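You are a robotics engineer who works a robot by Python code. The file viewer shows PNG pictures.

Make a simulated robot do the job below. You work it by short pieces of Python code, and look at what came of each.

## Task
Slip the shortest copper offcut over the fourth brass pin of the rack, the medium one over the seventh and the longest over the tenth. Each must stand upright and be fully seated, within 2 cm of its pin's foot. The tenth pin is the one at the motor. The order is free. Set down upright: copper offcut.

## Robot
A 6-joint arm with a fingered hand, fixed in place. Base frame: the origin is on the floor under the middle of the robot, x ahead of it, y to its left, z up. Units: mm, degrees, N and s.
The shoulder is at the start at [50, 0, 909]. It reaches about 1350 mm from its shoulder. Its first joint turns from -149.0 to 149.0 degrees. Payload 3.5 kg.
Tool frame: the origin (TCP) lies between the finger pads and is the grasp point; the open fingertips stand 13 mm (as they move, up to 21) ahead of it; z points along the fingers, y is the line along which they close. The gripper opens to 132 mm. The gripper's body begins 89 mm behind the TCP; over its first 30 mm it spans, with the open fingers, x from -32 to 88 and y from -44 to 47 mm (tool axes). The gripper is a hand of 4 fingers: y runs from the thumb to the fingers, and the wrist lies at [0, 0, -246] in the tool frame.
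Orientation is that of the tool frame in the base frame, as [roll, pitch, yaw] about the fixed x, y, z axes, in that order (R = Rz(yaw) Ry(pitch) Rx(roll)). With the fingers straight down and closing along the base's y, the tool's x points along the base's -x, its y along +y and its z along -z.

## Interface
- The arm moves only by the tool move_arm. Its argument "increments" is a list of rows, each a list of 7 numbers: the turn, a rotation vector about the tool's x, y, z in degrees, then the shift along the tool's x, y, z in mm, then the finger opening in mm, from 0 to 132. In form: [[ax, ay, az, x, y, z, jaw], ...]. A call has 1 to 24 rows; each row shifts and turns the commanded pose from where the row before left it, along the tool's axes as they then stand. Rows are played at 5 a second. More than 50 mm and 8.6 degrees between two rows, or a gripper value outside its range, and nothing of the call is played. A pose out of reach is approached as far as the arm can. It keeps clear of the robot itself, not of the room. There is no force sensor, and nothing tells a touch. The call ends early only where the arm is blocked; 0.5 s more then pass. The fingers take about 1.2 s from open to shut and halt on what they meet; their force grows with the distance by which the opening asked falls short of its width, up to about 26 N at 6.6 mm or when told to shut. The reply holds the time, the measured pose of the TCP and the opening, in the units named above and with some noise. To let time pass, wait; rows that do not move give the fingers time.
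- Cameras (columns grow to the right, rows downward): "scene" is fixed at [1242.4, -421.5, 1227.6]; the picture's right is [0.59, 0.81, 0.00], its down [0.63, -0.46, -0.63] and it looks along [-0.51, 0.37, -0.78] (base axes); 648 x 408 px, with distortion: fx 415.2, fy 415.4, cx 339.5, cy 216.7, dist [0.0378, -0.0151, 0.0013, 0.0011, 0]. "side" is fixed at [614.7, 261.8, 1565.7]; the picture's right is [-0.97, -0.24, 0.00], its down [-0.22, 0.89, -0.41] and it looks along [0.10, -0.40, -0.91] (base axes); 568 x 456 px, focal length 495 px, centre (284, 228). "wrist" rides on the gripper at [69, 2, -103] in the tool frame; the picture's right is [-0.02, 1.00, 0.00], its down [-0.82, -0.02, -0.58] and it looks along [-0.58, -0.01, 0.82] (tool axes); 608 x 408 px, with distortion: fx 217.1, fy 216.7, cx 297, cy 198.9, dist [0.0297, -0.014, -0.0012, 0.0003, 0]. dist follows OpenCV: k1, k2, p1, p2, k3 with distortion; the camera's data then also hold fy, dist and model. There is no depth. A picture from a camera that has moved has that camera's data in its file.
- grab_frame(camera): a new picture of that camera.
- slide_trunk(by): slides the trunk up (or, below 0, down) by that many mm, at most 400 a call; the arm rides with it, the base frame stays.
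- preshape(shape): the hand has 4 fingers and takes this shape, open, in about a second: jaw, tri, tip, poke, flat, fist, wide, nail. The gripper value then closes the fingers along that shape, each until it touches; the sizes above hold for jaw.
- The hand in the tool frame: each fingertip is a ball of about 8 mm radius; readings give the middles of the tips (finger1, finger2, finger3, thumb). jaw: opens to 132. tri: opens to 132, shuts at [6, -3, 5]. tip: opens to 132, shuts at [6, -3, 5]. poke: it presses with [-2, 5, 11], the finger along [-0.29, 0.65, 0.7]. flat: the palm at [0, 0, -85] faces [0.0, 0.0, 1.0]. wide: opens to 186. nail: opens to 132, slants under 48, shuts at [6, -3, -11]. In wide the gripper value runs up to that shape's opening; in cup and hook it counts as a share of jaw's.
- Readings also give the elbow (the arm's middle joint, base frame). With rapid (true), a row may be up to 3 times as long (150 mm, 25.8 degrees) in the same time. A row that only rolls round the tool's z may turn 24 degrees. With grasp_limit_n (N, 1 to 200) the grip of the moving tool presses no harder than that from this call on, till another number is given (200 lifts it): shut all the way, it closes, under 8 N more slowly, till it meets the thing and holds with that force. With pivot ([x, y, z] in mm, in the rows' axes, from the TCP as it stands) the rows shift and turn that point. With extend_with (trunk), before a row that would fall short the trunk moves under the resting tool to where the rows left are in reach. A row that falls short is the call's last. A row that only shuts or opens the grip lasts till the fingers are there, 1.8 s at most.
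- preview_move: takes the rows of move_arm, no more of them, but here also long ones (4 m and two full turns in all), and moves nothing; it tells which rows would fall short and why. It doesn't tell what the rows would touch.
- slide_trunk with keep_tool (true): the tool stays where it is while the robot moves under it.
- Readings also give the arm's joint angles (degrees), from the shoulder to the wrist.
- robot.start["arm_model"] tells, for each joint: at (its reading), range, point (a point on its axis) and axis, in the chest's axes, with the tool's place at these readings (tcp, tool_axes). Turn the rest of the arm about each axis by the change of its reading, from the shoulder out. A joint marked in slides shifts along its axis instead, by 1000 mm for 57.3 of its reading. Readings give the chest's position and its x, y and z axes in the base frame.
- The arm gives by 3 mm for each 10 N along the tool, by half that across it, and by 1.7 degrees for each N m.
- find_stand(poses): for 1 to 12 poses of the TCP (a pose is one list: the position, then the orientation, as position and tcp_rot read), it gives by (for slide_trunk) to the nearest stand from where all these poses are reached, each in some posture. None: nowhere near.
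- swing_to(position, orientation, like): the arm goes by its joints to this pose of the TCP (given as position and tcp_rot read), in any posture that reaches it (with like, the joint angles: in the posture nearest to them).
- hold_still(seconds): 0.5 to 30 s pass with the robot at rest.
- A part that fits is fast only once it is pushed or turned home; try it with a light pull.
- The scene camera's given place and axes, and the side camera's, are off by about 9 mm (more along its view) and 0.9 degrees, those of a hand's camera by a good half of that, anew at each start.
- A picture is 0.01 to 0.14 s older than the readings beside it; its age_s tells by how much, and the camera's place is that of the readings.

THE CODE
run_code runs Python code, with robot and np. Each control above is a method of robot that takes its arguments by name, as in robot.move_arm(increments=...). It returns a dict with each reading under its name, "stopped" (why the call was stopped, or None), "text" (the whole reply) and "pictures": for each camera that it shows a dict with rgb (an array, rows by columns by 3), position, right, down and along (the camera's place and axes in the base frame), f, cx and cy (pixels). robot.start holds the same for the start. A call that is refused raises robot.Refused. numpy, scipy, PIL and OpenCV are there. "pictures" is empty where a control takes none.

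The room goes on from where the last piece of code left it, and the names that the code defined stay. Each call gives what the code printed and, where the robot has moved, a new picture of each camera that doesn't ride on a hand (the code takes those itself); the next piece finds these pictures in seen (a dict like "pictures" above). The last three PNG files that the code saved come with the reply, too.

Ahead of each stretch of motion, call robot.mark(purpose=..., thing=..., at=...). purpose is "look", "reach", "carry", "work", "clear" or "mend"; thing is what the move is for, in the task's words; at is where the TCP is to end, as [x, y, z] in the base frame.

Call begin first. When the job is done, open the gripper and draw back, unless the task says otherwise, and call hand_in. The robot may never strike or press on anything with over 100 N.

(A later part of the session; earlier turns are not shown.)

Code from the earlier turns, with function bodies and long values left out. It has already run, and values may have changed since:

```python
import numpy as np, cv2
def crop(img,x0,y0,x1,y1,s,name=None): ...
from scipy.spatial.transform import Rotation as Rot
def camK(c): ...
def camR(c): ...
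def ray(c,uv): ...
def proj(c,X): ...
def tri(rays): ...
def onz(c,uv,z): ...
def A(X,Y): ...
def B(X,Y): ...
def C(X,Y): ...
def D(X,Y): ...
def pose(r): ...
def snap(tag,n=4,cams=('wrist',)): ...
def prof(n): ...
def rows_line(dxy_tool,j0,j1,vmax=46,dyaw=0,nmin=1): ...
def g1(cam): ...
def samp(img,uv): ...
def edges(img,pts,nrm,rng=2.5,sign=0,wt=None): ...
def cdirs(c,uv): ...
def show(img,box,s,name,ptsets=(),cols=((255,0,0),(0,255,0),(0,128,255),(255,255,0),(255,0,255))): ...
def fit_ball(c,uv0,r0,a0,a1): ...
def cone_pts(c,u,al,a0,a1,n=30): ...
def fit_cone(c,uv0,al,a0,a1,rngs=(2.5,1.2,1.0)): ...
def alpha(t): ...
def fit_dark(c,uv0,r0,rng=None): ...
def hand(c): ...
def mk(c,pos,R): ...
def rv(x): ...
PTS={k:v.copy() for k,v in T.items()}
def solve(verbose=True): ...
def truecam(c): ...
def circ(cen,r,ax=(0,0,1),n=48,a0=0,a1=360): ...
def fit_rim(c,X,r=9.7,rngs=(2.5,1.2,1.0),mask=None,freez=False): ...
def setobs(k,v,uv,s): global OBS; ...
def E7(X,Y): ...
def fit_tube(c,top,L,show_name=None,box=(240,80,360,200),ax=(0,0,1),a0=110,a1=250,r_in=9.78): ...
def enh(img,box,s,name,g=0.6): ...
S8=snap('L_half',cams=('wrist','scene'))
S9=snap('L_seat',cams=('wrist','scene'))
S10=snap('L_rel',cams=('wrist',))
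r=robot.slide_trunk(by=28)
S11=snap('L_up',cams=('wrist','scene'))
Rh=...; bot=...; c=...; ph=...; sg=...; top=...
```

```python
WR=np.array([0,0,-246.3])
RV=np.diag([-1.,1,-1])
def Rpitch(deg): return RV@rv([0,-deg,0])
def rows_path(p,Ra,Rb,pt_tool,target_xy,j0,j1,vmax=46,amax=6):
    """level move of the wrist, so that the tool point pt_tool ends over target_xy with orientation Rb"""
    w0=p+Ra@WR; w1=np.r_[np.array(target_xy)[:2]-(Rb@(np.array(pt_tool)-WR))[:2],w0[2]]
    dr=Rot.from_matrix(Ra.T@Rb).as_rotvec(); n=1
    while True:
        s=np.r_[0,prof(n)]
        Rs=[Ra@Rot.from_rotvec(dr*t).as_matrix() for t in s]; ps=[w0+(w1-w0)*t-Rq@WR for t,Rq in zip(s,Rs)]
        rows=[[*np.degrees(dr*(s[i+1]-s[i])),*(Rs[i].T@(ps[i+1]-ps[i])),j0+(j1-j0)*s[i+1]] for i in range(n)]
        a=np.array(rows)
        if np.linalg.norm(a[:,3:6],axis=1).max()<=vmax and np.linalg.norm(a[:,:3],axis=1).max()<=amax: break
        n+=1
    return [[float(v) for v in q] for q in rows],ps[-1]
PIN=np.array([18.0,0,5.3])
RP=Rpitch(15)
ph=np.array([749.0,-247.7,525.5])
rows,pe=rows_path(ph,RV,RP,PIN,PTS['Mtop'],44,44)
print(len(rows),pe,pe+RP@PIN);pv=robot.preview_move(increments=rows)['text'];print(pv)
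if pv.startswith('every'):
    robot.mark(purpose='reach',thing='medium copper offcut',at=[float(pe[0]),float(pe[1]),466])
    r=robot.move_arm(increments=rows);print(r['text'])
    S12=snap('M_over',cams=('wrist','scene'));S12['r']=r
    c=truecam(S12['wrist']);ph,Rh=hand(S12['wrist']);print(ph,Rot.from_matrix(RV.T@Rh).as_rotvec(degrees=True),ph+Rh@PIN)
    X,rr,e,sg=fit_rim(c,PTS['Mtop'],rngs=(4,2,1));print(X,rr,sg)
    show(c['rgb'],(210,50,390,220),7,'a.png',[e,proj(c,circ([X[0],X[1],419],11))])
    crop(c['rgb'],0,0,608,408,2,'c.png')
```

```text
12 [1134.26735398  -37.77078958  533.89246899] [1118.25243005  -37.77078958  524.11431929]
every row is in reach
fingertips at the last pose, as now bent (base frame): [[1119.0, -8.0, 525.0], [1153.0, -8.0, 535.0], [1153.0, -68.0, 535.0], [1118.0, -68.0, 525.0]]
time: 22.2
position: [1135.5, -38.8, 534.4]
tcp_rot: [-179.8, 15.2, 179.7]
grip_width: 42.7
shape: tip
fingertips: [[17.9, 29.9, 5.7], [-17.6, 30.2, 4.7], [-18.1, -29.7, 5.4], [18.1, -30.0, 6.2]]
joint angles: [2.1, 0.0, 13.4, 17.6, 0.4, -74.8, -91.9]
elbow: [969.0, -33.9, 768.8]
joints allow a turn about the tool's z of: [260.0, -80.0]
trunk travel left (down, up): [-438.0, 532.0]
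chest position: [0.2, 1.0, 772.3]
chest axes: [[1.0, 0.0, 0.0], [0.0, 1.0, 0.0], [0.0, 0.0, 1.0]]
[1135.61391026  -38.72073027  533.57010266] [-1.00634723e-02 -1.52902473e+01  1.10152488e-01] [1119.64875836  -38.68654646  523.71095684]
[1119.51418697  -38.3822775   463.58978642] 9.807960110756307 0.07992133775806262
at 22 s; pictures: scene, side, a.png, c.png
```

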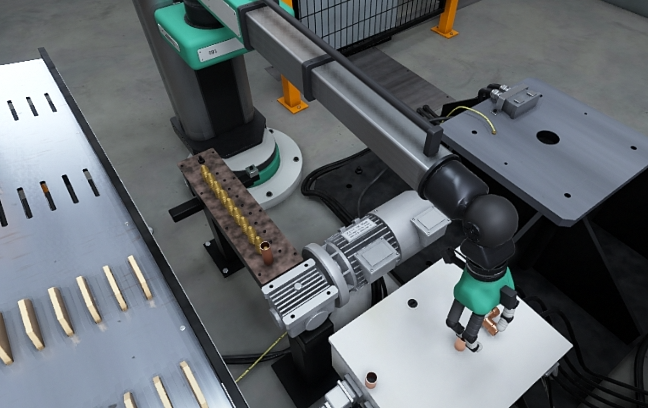

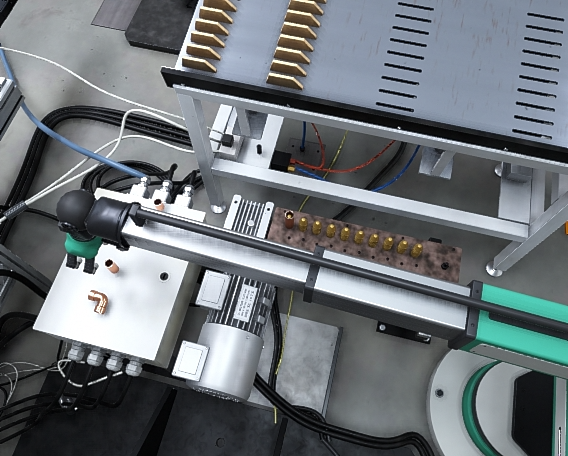

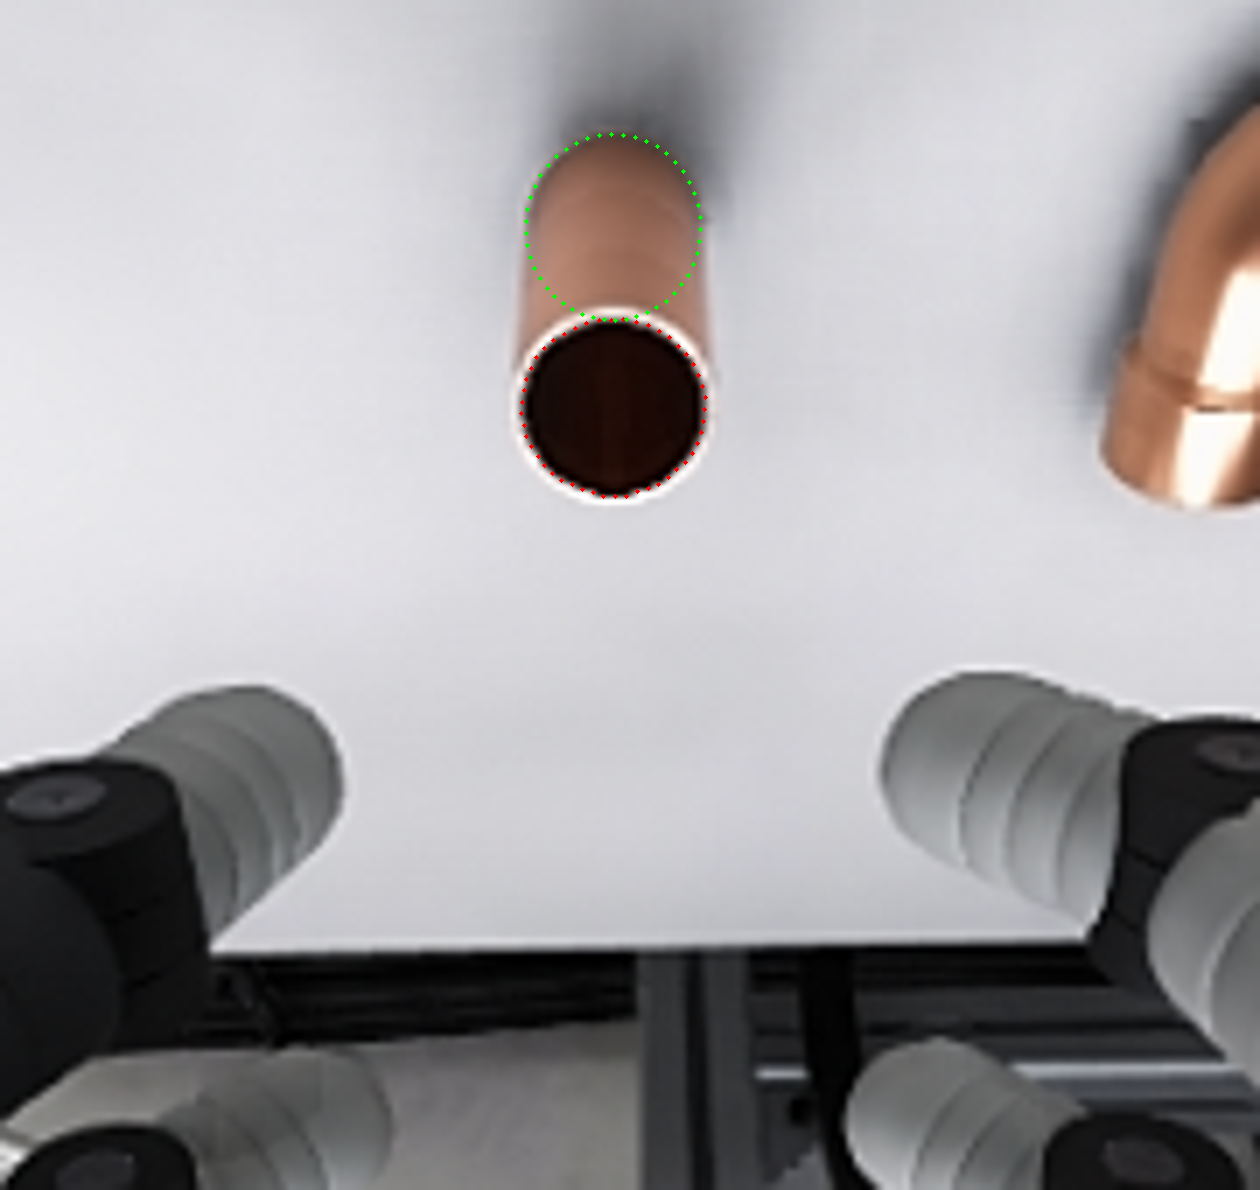

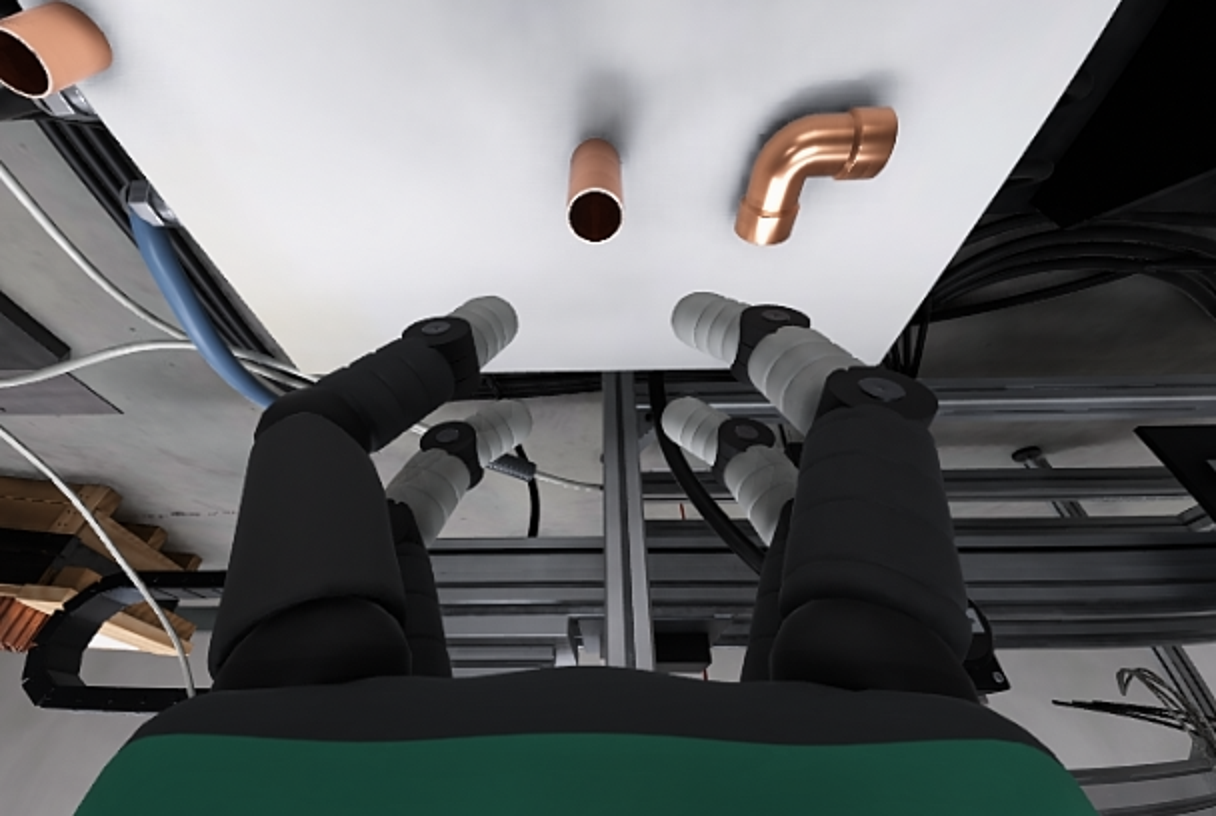

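```python
r=robot.slide_trunk(by=-69);print(r['text'])
S13=snap('M_down',cams=('wrist',));S13['r']=r
c=truecam(S13['wrist']);ph,Rh=hand(S13['wrist']);print(ph,Rot.from_matrix(RV.T@Rh).as_rotvec(degrees=True),ph+Rh@PIN)
X,rr,e,sg=fit_rim(c,[1119.5,-38.4,463.6],rngs=(4,2,1));print(X,rr,sg)
pz=(ph+Rh@PIN)[2]
show(c['rgb'],(210,70,390,220),7,'a.png',[e,proj(c,circ([X[0],X[1],419],11)),proj(c,np.array(r['fingertips'])@Rh.T+ph),proj(c,np.vstack([circ([X[0],X[1],pz],11),[X[0],X[1],pz]]))])
```

```text
time: 23.6
position: [1135.2, -38.8, 465.4]
tcp_rot: [-179.8, 15.3, 179.8]
grip_width: 42.7
shape: tip
fingertips: [[17.9, 29.9, 5.7], [-17.6, 30.2, 4.7], [-18.1, -29.7, 5.4], [18.1, -30.0, 6.2]]
joint angles: [2.1, 0.0, 13.4, 17.6, 0.4, -74.7, -92.0]
elbow: [968.4, -32.8, 702.3]
trunk travel left (down, up): [-369.0, 601.0]
chest position: [0.4, 1.4, 704.3]
chest axes: [[1.0, 0.0, 0.0], [0.0, 1.0, 0.0], [0.0, 0.0, 1.0]]
[1134.59271585  -39.68857576  465.05585056] [  0.09648362 -15.27859409   0.17354158] [1118.62559137  -39.6496648   455.19991724]
[1119.7770396   -39.22823211  463.6       ] 9.9918996040153 0.07577355463423702
at 24 s; pictures: scene, side, a.png
```

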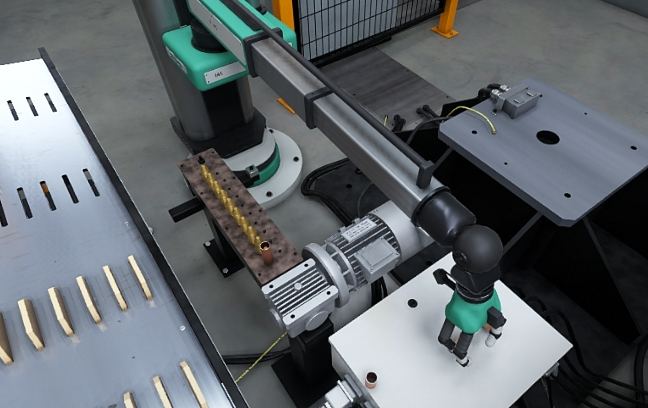

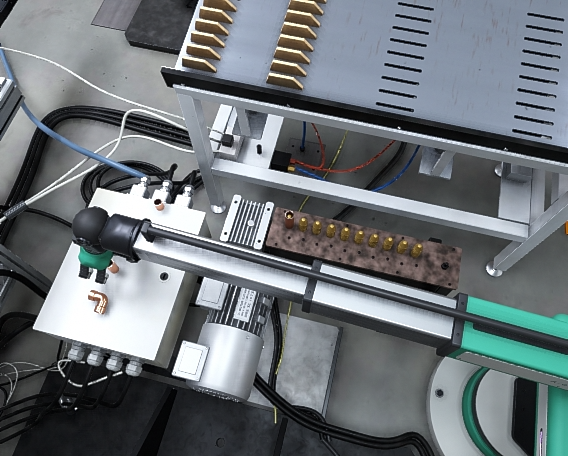

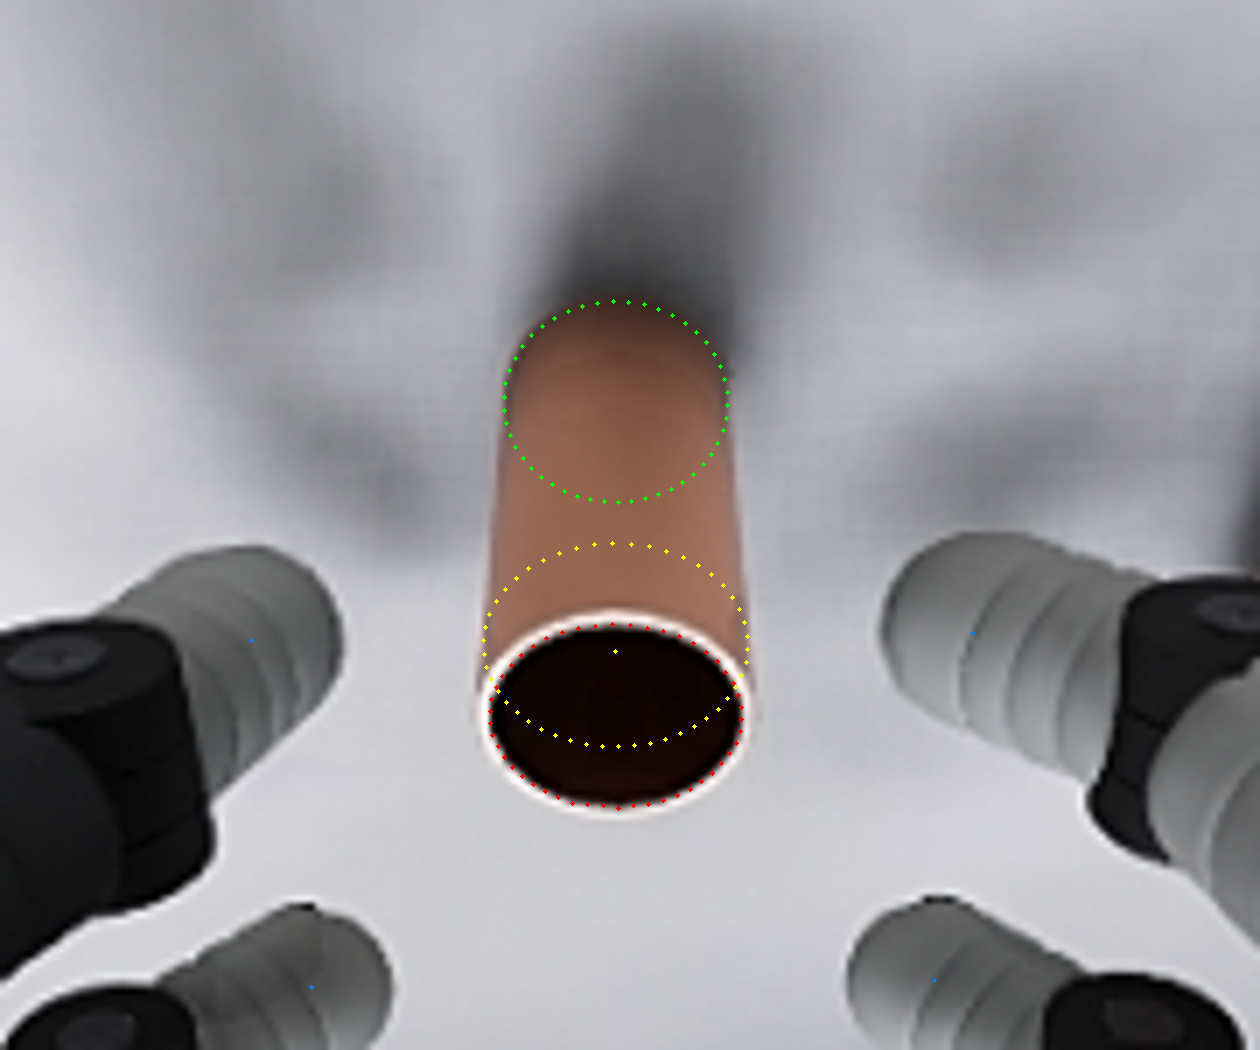

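```python
JG=20
r=robot.move_arm(increments=[[0,0,0,0,0,0,JG]]);print(r['text'])
S14=snap('M_grip',cams=('wrist',));S14['r']=r
c=truecam(S14['wrist']);ph,Rh=hand(S14['wrist']);print(ph,ph+Rh@PIN)
top,bot,sg=fit_tube(c,[1118.8,-39.2,464.5],45.3,'a.png',box=(235,90,360,230));print(top,bot,sg,Rh.T@(top-ph))
```

```text
time: 24.9
position: [1135.2, -38.7, 465.4]
tcp_rot: [-179.8, 15.3, 179.8]
grip_width: 20.4
shape: tip
fingertips: [[17.9, 19.1, 6.2], [-18.2, 17.8, 5.8], [-18.5, -18.2, 4.7], [18.4, -18.1, 4.8]]
joint angles: [2.1, 0.0, 13.4, 17.6, 0.4, -74.8, -92.0]
elbow: [968.4, -32.8, 702.3]
joints allow a turn about the tool's z of: [260.0, -80.0]
trunk travel left (down, up): [-369.0, 601.0]
chest position: [0.4, 1.4, 704.2]
chest axes: [[1.0, 0.0, 0.0], [0.0, 1.0, 0.0], [0.0, 0.0, 1.0]]
[1134.57537553  -39.68191236  465.03557832] [1118.60616951  -39.64326798  455.18301693]
[1117.79223455  -39.32134126  465.47619692] [1118.44139183  -39.26685784  420.17619692] 0.22635929099454905 [16.07578452  0.30670383 -4.84490062]
at 25 s; pictures: scene, side, a.png
```

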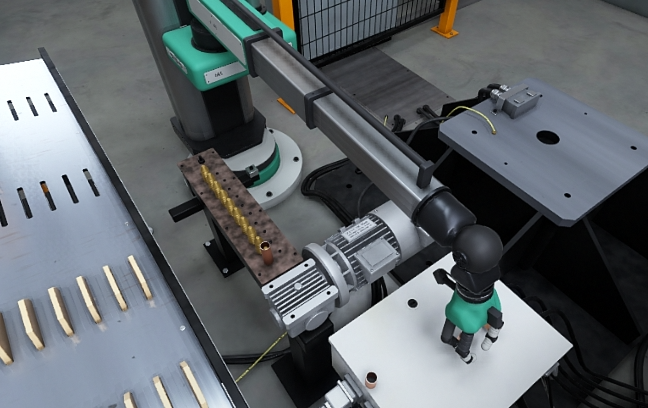

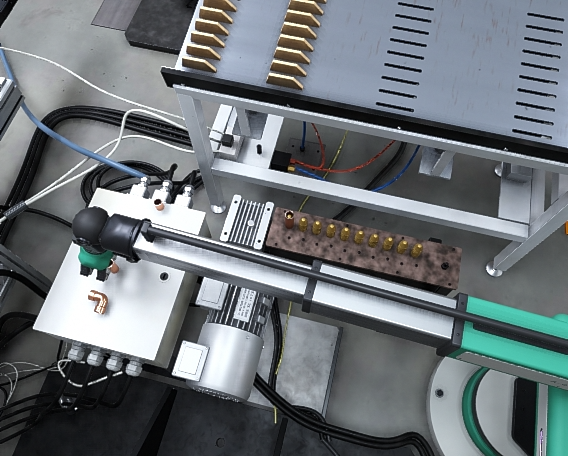

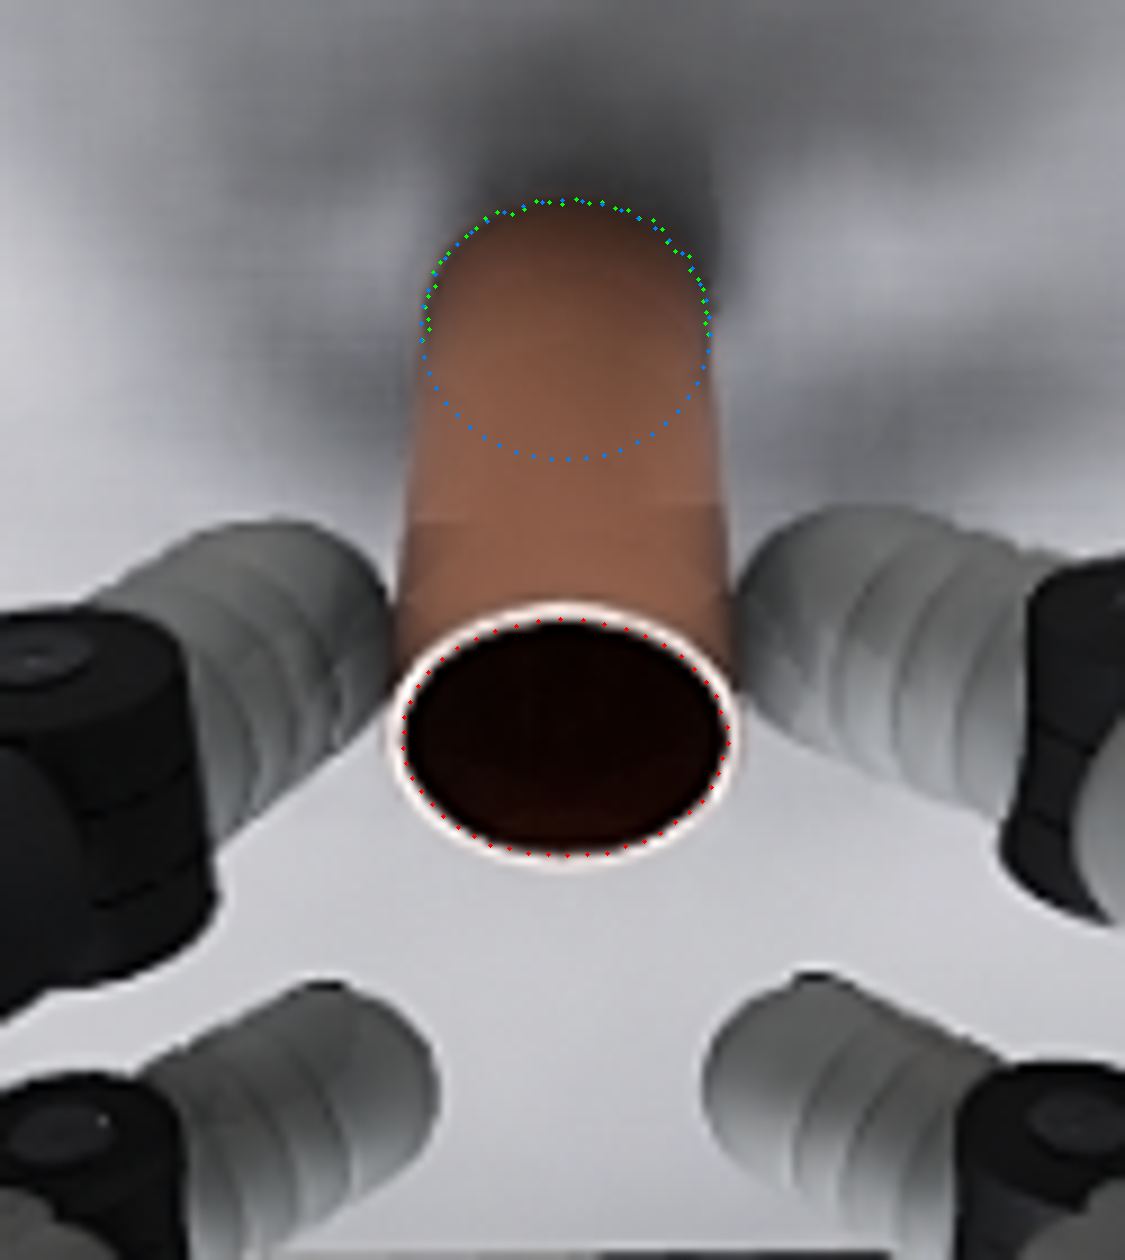

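```python
robot.mark(purpose='carry',thing='medium copper offcut',at=[642,-247,485])
tM=Rh.T@(top-ph)
r=robot.slide_trunk(by=86);print(r['text'])
S15=snap('M_lift',cams=('wrist',));S15['r']=r
c=truecam(S15['wrist']);ph,Rh=hand(S15['wrist']);print(ph,ph+Rh@PIN)
top,bot,sg=fit_tube(c,ph+Rh@tM,45.3,'a.png',box=(235,90,360,230));print(top,bot,sg,Rh.T@(top-ph),Rh.T@(bot-ph))
```

```text
time: 26.2
position: [1134.9, -38.1, 551.8]
tcp_rot: [-179.8, 15.3, 179.8]
grip_width: 21.3
shape: tip
fingertips: [[18.1, 18.1, 6.4], [-18.2, 17.8, 5.8], [-18.5, -18.2, 4.7], [18.4, -18.1, 4.8]]
joint angles: [2.1, 0.0, 13.4, 17.6, 0.4, -74.7, -92.0]
elbow: [969.5, -33.6, 790.9]
trunk travel left (down, up): [-455.0, 515.0]
chest position: [-1.0, -1.8, 792.2]
chest axes: [[1.0, 0.0, 0.0003], [0.0, 1.0, 0.0001], [-0.0003, -0.0001, 1.0]]
[1135.12313219  -38.73692445  553.18584791] [1119.14865501  -38.67223065  543.34197196]
[1115.14370722  -38.48188199  556.67562521] [1116.16026239  -38.50069253  511.37562521] 0.47358313291472526 [18.36110609  0.14361174 -8.61801447] [29.28444068  0.21760798 35.35696733]
at 26 s; pictures: scene, side, a.png
```

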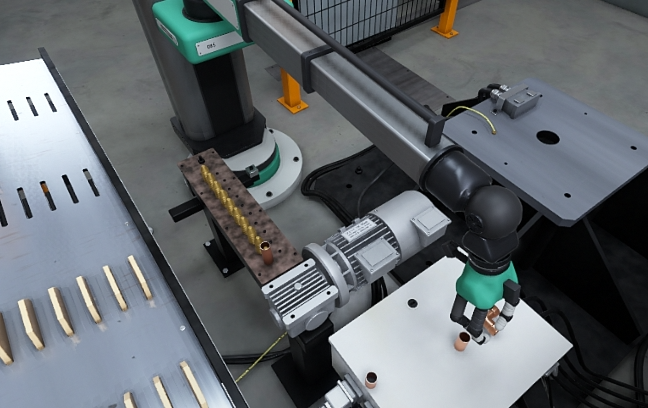

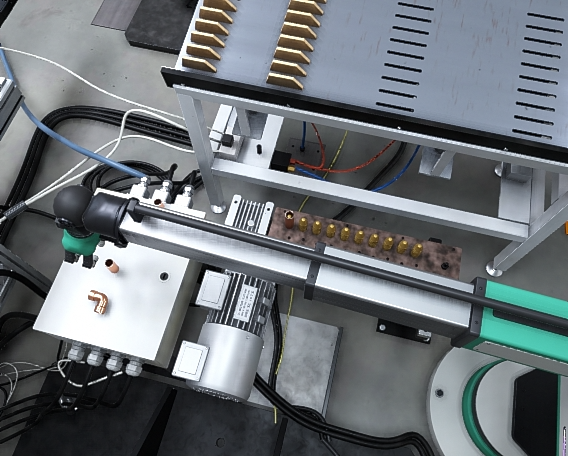

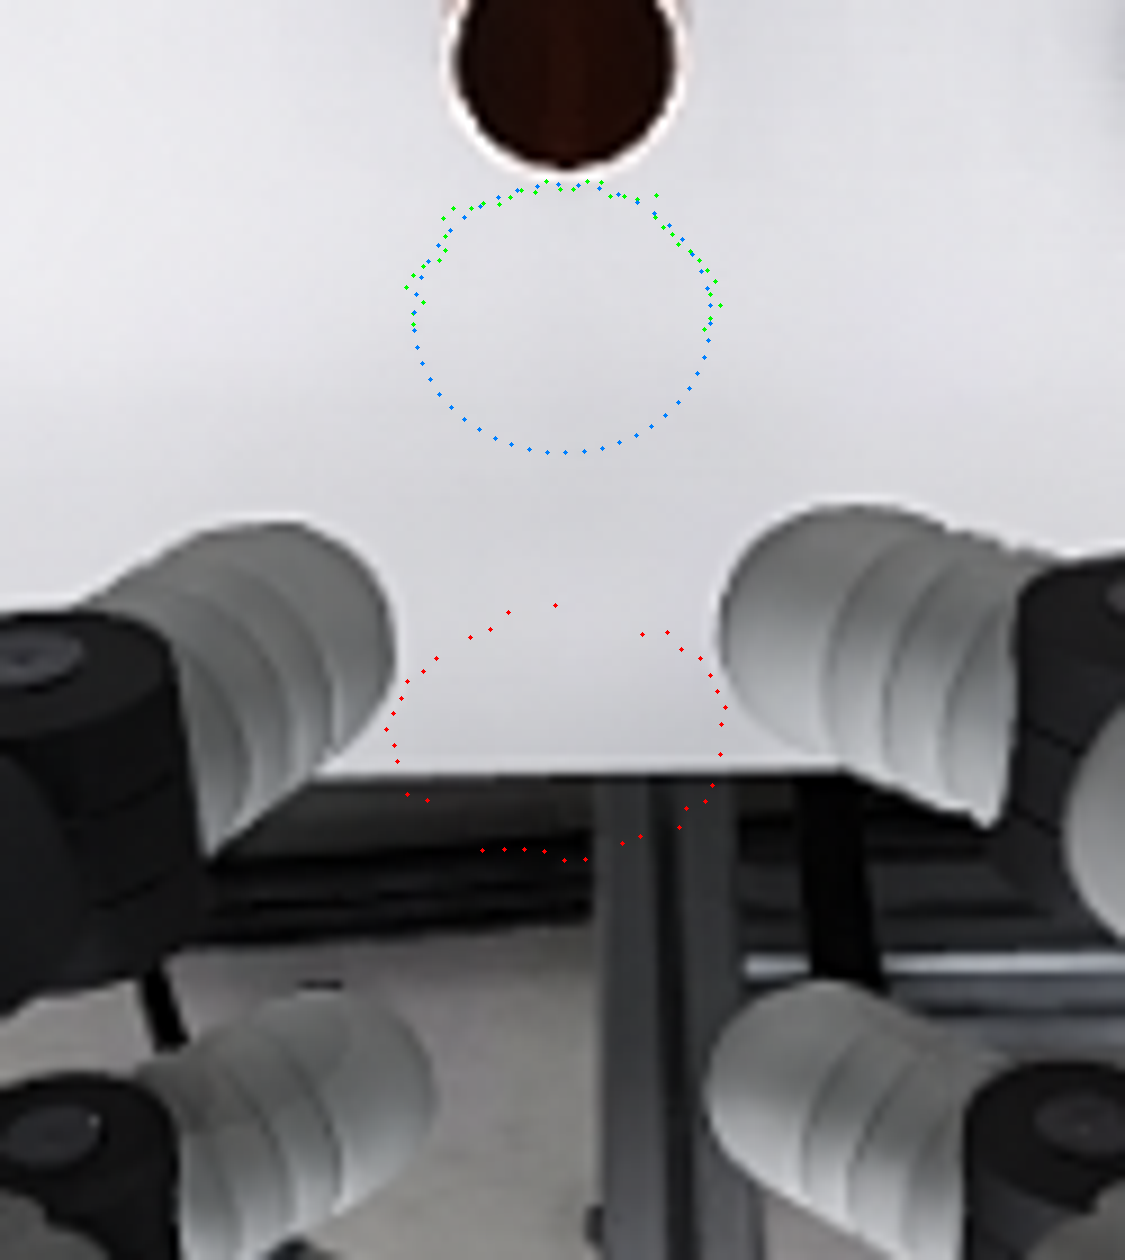

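```python
X,rr,e,sg=fit_rim(c,[1119,-38.5,464.3],rngs=(4,2,1));print(X,rr,sg,ph+Rh@PIN)
if np.linalg.norm((X-(ph+Rh@PIN))[:2])<3:
    robot.mark(purpose='mend',thing='medium copper offcut',at=[1135,-38,465])
    r=robot.move_arm(increments=[[0,0,0,0,0,0,38]])
    r=robot.slide_trunk(by=-86);print(r['text'])
    S16=snap('M_down2',cams=('wrist',));S16['r']=r
    c=truecam(S16['wrist']);ph,Rh=hand(S16['wrist']);print(ph,ph+Rh@PIN)
    top,bot,sg=fit_tube(c,[1118.8,-39.2,464.5],45.3,'a.png',box=(235,90,360,230));print(top,bot,sg,Rh.T@(top-ph))
```

```text
[1119.1966515   -38.42085787  464.3       ] 9.802308228567702 0.10325275110251686 [1119.14865501  -38.67223065  543.34197196]
time: 28.4
position: [1134.8, -39.9, 465.7]
tcp_rot: [-179.8, 15.3, 179.8]
grip_width: 39.2
shape: tip
fingertips: [[18.5, 27.2, 4.7], [-19.0, 26.7, 5.0], [-18.0, -27.7, 4.5], [18.0, -27.2, 5.5]]
joint angles: [2.1, 0.0, 13.4, 17.6, 0.4, -74.7, -92.0]
elbow: [969.3, -37.4, 705.5]
trunk travel left (down, up): [-369.0, 601.0]
chest position: [0.5, -0.2, 703.4]
chest axes: [[1.0, 0.0, 0.0], [0.0, 1.0, 0.0], [0.0, 0.0, 1.0]]
[1134.76943938  -39.2455053   465.3160727 ] [1118.78807505  -39.18778644  455.48333845]
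[1118.51987316  -38.86399109  464.95713898] [1118.94331811  -38.82042574  419.65713898] 0.19698583747007822 [15.77683617  0.31437466 -3.91348921]
at 28 s; pictures: scene, side, a.png
```

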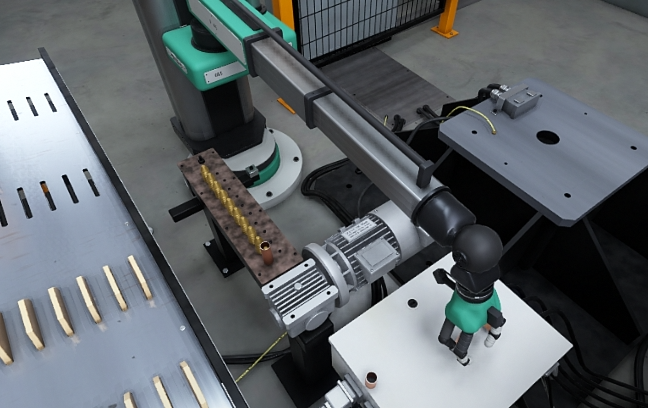

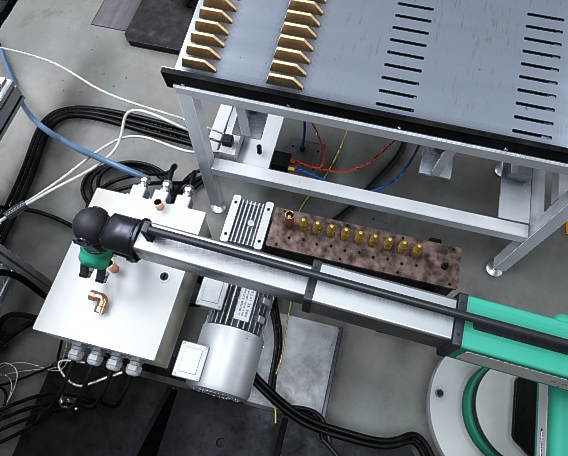

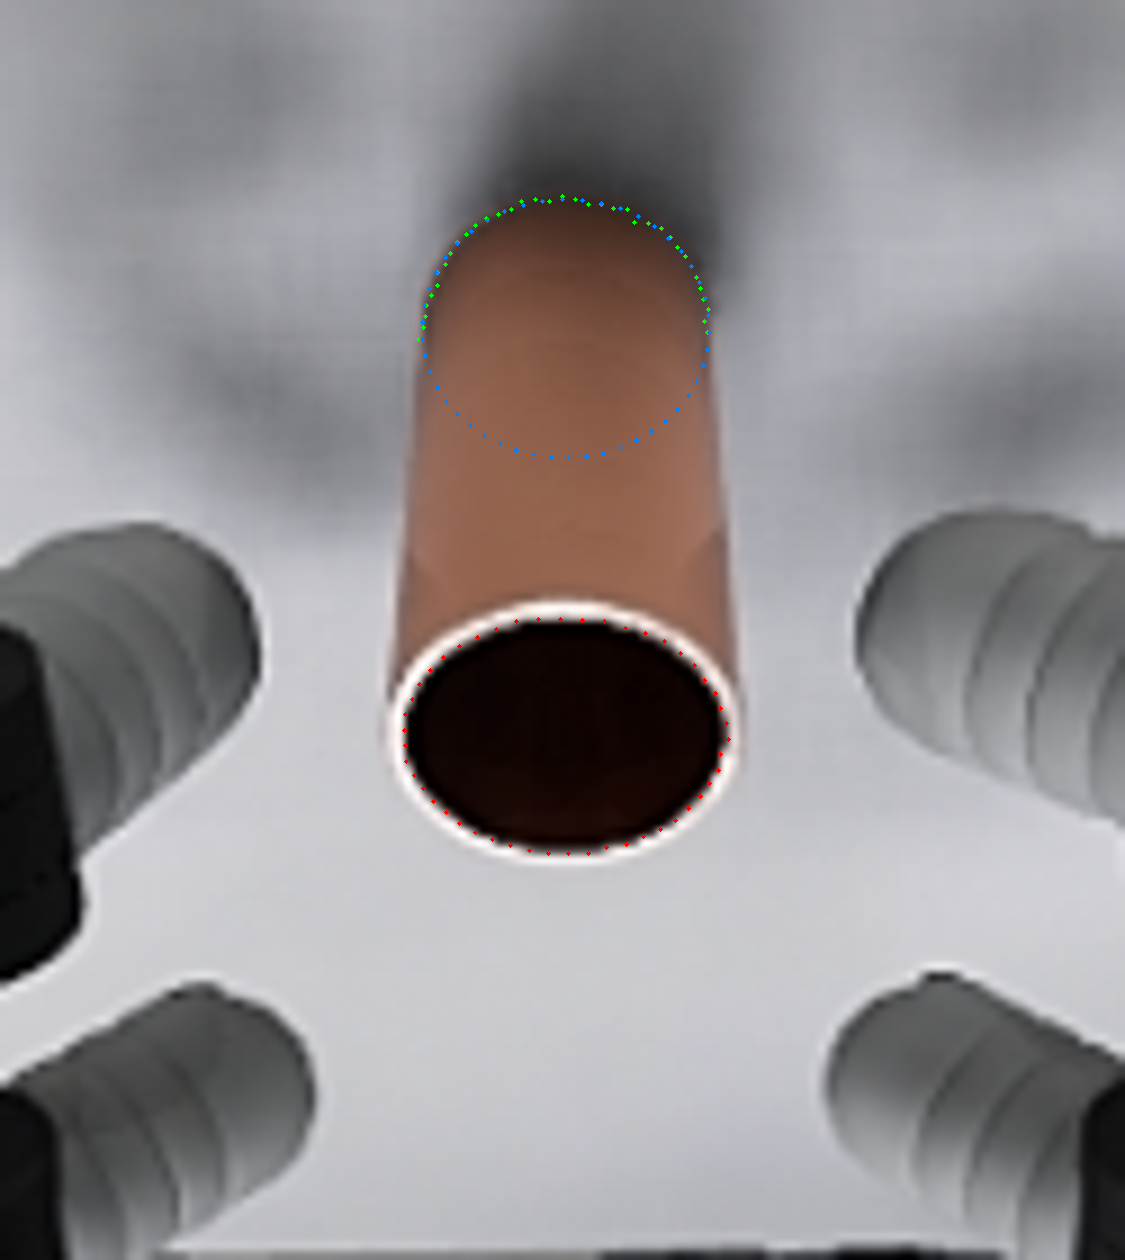

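```python
JG=18.5
r=robot.move_arm(increments=[[0,0,0,0,0,0,27],[0,0,0,0,0,0,JG]]);print(r['text'])
S17=snap('M_grip2',cams=('wrist',));S17['r']=r
c=truecam(S17['wrist']);ph,Rh=hand(S17['wrist']);print(ph,ph+Rh@PIN)
top,bot,sg=fit_tube(c,[1118.8,-39.2,464.5],45.3,'a.png',box=(235,90,360,230));print(top,bot,sg,Rh.T@(top-ph))
```

```text
time: 29.9
position: [1134.8, -39.9, 465.7]
tcp_rot: [-179.8, 15.3, 179.8]
grip_width: 21.4
shape: tip
fingertips: [[17.6, 15.2, 2.9], [-17.9, 5.3, -0.4], [-18.6, -5.6, -0.1], [18.2, -15.7, 3.4]]
joint angles: [2.1, 0.0, 13.4, 17.6, 0.4, -74.7, -92.0]
elbow: [969.3, -37.4, 705.5]
joints allow a turn about the tool's z of: [260.0, -80.0]
trunk travel left (down, up): [-369.0, 601.0]
chest position: [0.5, -0.2, 703.4]
chest axes: [[1.0, 0.0, 0.0], [0.0, 1.0, 0.0], [0.0, 0.0, 1.0]]
[1134.75138491  -39.14512844  465.29528789] [1118.76787878  -39.08740106  455.46603566]
[1118.81683885  -39.33835526  464.79194535] [1118.46603916  -39.01819631  419.49194535] 0.18120801087171404 [15.50931747 -0.25890389 -3.68707049]
at 30 s; pictures: scene, side, a.png
```

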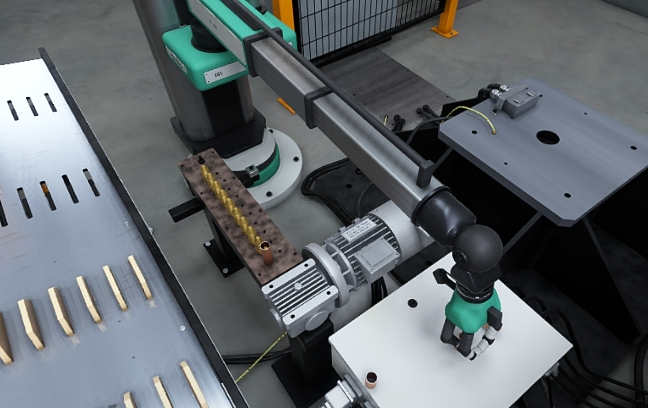

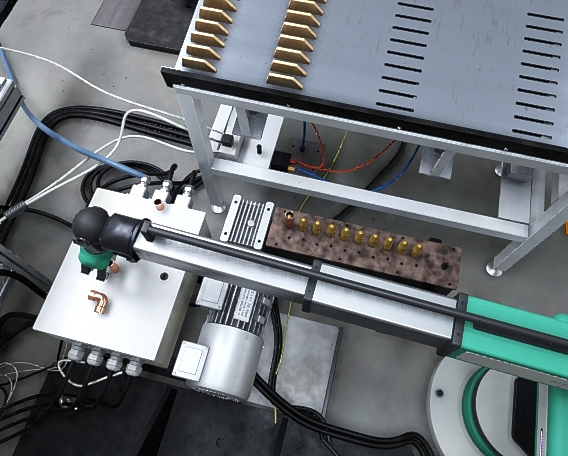

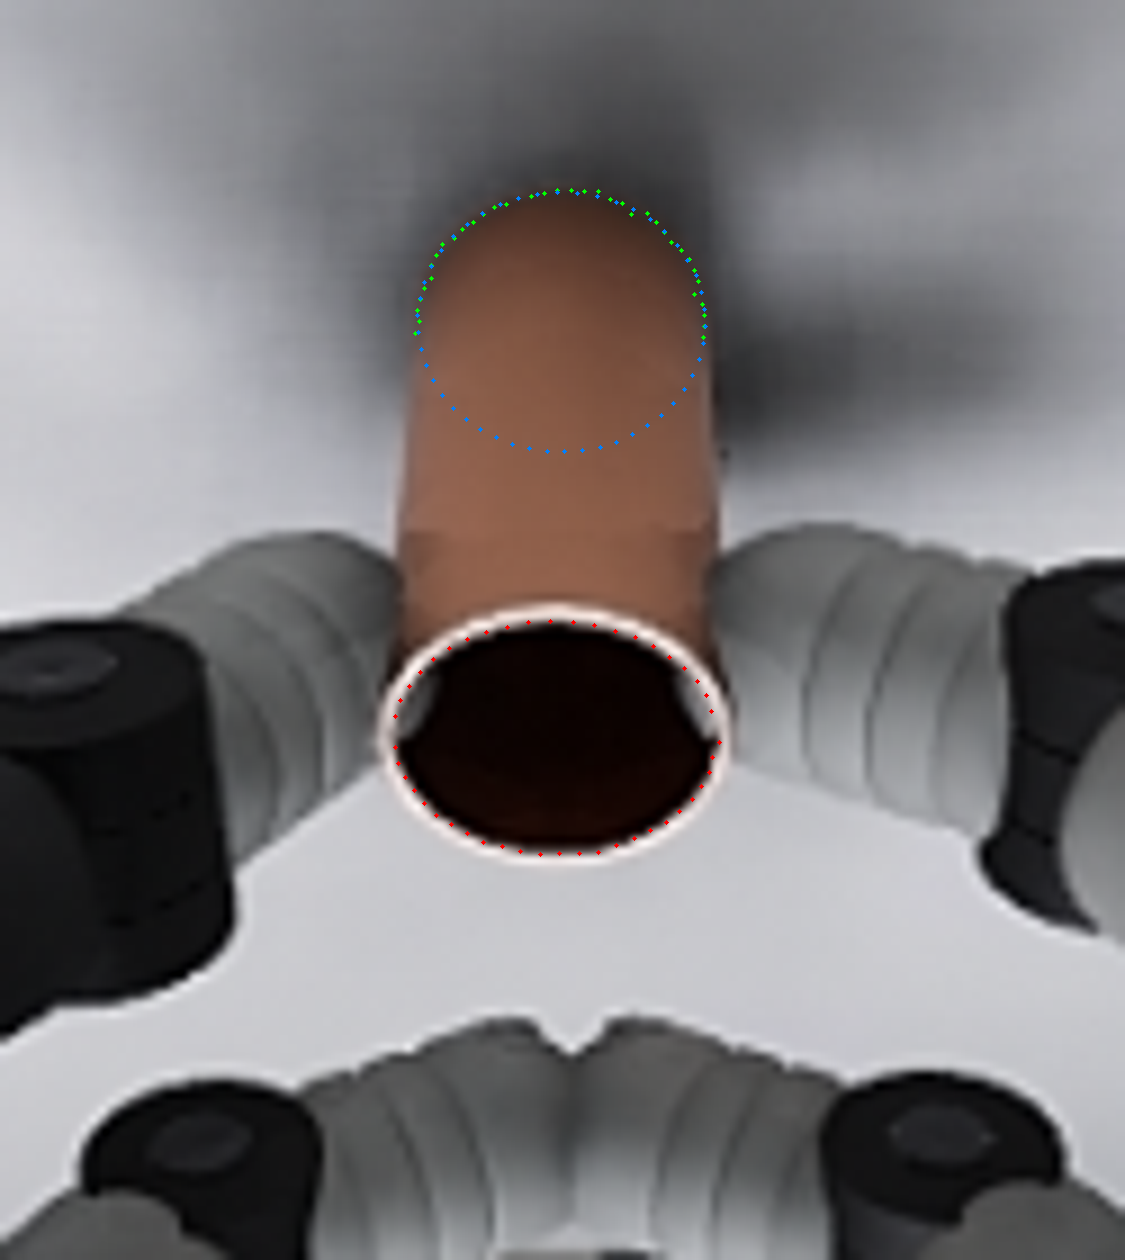

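```python
robot.mark(purpose='carry',thing='medium copper offcut',at=[642,-247,485])
tM=Rh.T@(top-ph)
r=robot.slide_trunk(by=86);print(r['text'])
S18=snap('M_lift2',cams=('wrist',));S18['r']=r
c=truecam(S18['wrist']);ph,Rh=hand(S18['wrist']);print(ph,ph+Rh@PIN)
top,bot,sg=fit_tube(c,ph+Rh@tM,45.3,'a.png',box=(235,90,360,230));print(top,bot,sg,Rh.T@(top-ph),Rh.T@(bot-ph))
```

```text
time: 31.4
position: [1135.7, -38.8, 552.1]
tcp_rot: [-179.8, 15.3, 179.8]
grip_width: 18.3
shape: tip
fingertips: [[18.4, 16.8, 4.0], [-17.9, 7.1, 0.4], [-17.3, -6.7, 1.2], [18.2, -17.5, 4.9]]
joint angles: [2.2, 0.0, 13.4, 17.6, 0.4, -74.8, -92.0]
elbow: [970.1, -37.1, 786.8]
trunk travel left (down, up): [-455.0, 515.0]
chest position: [0.1, -1.3, 788.7]
chest axes: [[1.0, 0.0, 0.0], [0.0, 1.0, 0.0], [0.0, 0.0, 1.0]]
[1135.190278    -38.41741025  551.02000863] [1119.19915062  -38.36826453  541.20311352]
[1120.40584941  -38.75435794  548.12480674] [1119.57300614  -38.87741696  502.82480674] 0.10870570910534094 [15.02634738 -0.38446178 -1.06589401] [27.66031398 -0.4950145  42.44467296]
at 31 s; pictures: scene, side, a.png
```

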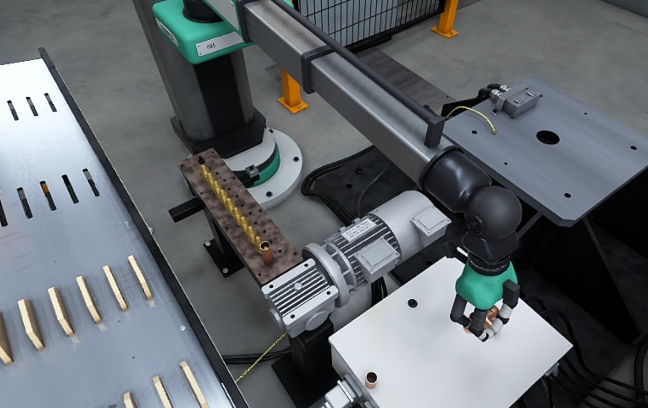

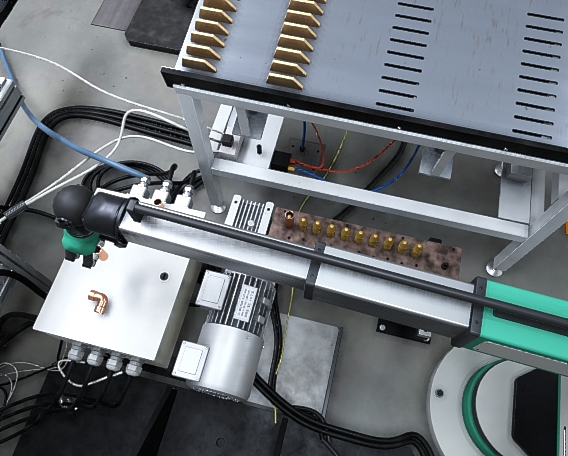

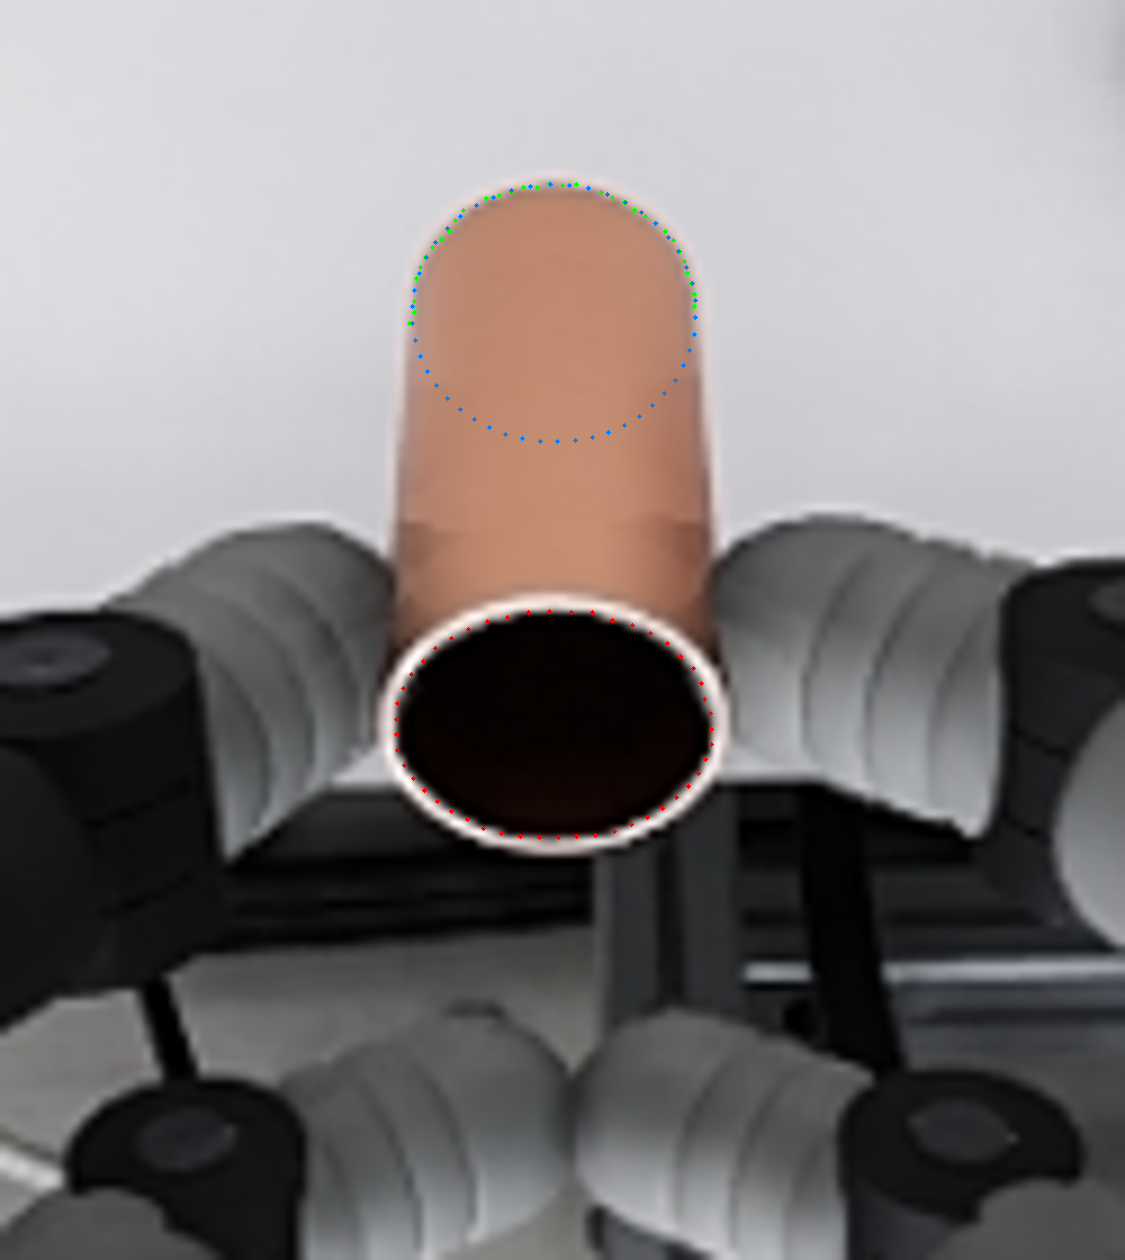

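```python
def level_rows(delta_xy,Rc,j0,j1,vmax=44):
    rows,pe=rows_path(np.zeros(3),Rc,Rc,np.zeros(3),delta_xy,j0,j1,vmax=vmax); return rows
ROW=lambda i: np.array([730.4-35.0*(10-i),-247.2])
here=(ph+Rh@np.array([18.0,-.4,5.3]))[:2]
rows=level_rows(ROW(7)-here,RP,JG,JG)
pv=robot.preview_move(increments=rows)['text'];print(len(rows),pv)
if pv.startswith('every'):
    r=robot.move_arm(increments=rows);print(r['text'])
    S19=snap('M_pin',cams=('wrist','scene'));S19['r']=r
    c=truecam(S19['wrist']);ph,Rh=hand(S19['wrist']);print(ph,ph+Rh@PIN)
    top,bot,sg=fit_tube(c,ph+Rh@np.array([15.2,-.4,-1.5]),45.3,'a.png',box=(235,90,360,230));print(top,bot,sg,Rh.T@(top-ph),Rh.T@(bot-ph))
    show(c['rgb'],(220,0,400,240),5,'b.png',[proj(c,[[*ROW(i),490.3] for i in (4,5,6,7,8,9,10)]),proj(c,[PTS[k] for k in ['h4','h5','h6','h7','h8','h9','c5','c7']])])
    crop(S19['scene']['rgb'],200,160,300,280,8,'c.png')
```

```text
15 every row is in reach
fingertips at the last pose, as now bent (base frame): [[624.0, -230.0, 542.0], [658.0, -239.0, 554.0], [658.0, -253.0, 554.0], [624.0, -263.0, 541.0]]
time: 35.0
position: [640.3, -245.8, 551.2]
tcp_rot: [-179.9, 15.1, 179.9]
grip_width: 17.8
shape: tip
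fingertips: [[18.1, 18.1, 4.7], [-18.1, 16.4, 5.6], [-17.6, -16.1, 5.2], [17.7, -17.7, 6.3]]
joint angles: [25.0, 0.0, 1.1, 4.7, 6.4, -76.4, -115.6]
elbow: [485.2, -204.4, 789.5]
joints allow a turn about the tool's z of: [280.0, -50.0]
trunk travel left (down, up): [-455.0, 515.0]
chest position: [0.8, 0.0, 790.7]
chest axes: [[1.0, 0.0, 0.0], [0.0, 1.0, 0.0], [0.0, 0.0, 1.0]]
[ 640.61510572 -245.26897894  552.29233876] [ 624.59093027 -245.22217484  542.52946979]
[ 627.76887549 -244.8637105   546.23240861] [ 625.15449294 -245.64115513  500.93240861] 0.23498392772156512 [13.97535616  0.37131776  2.54247331] [28.18240906 -0.50213772 45.63453917]
at 35 s; pictures: scene, side, a.png, b.png, c.png
```

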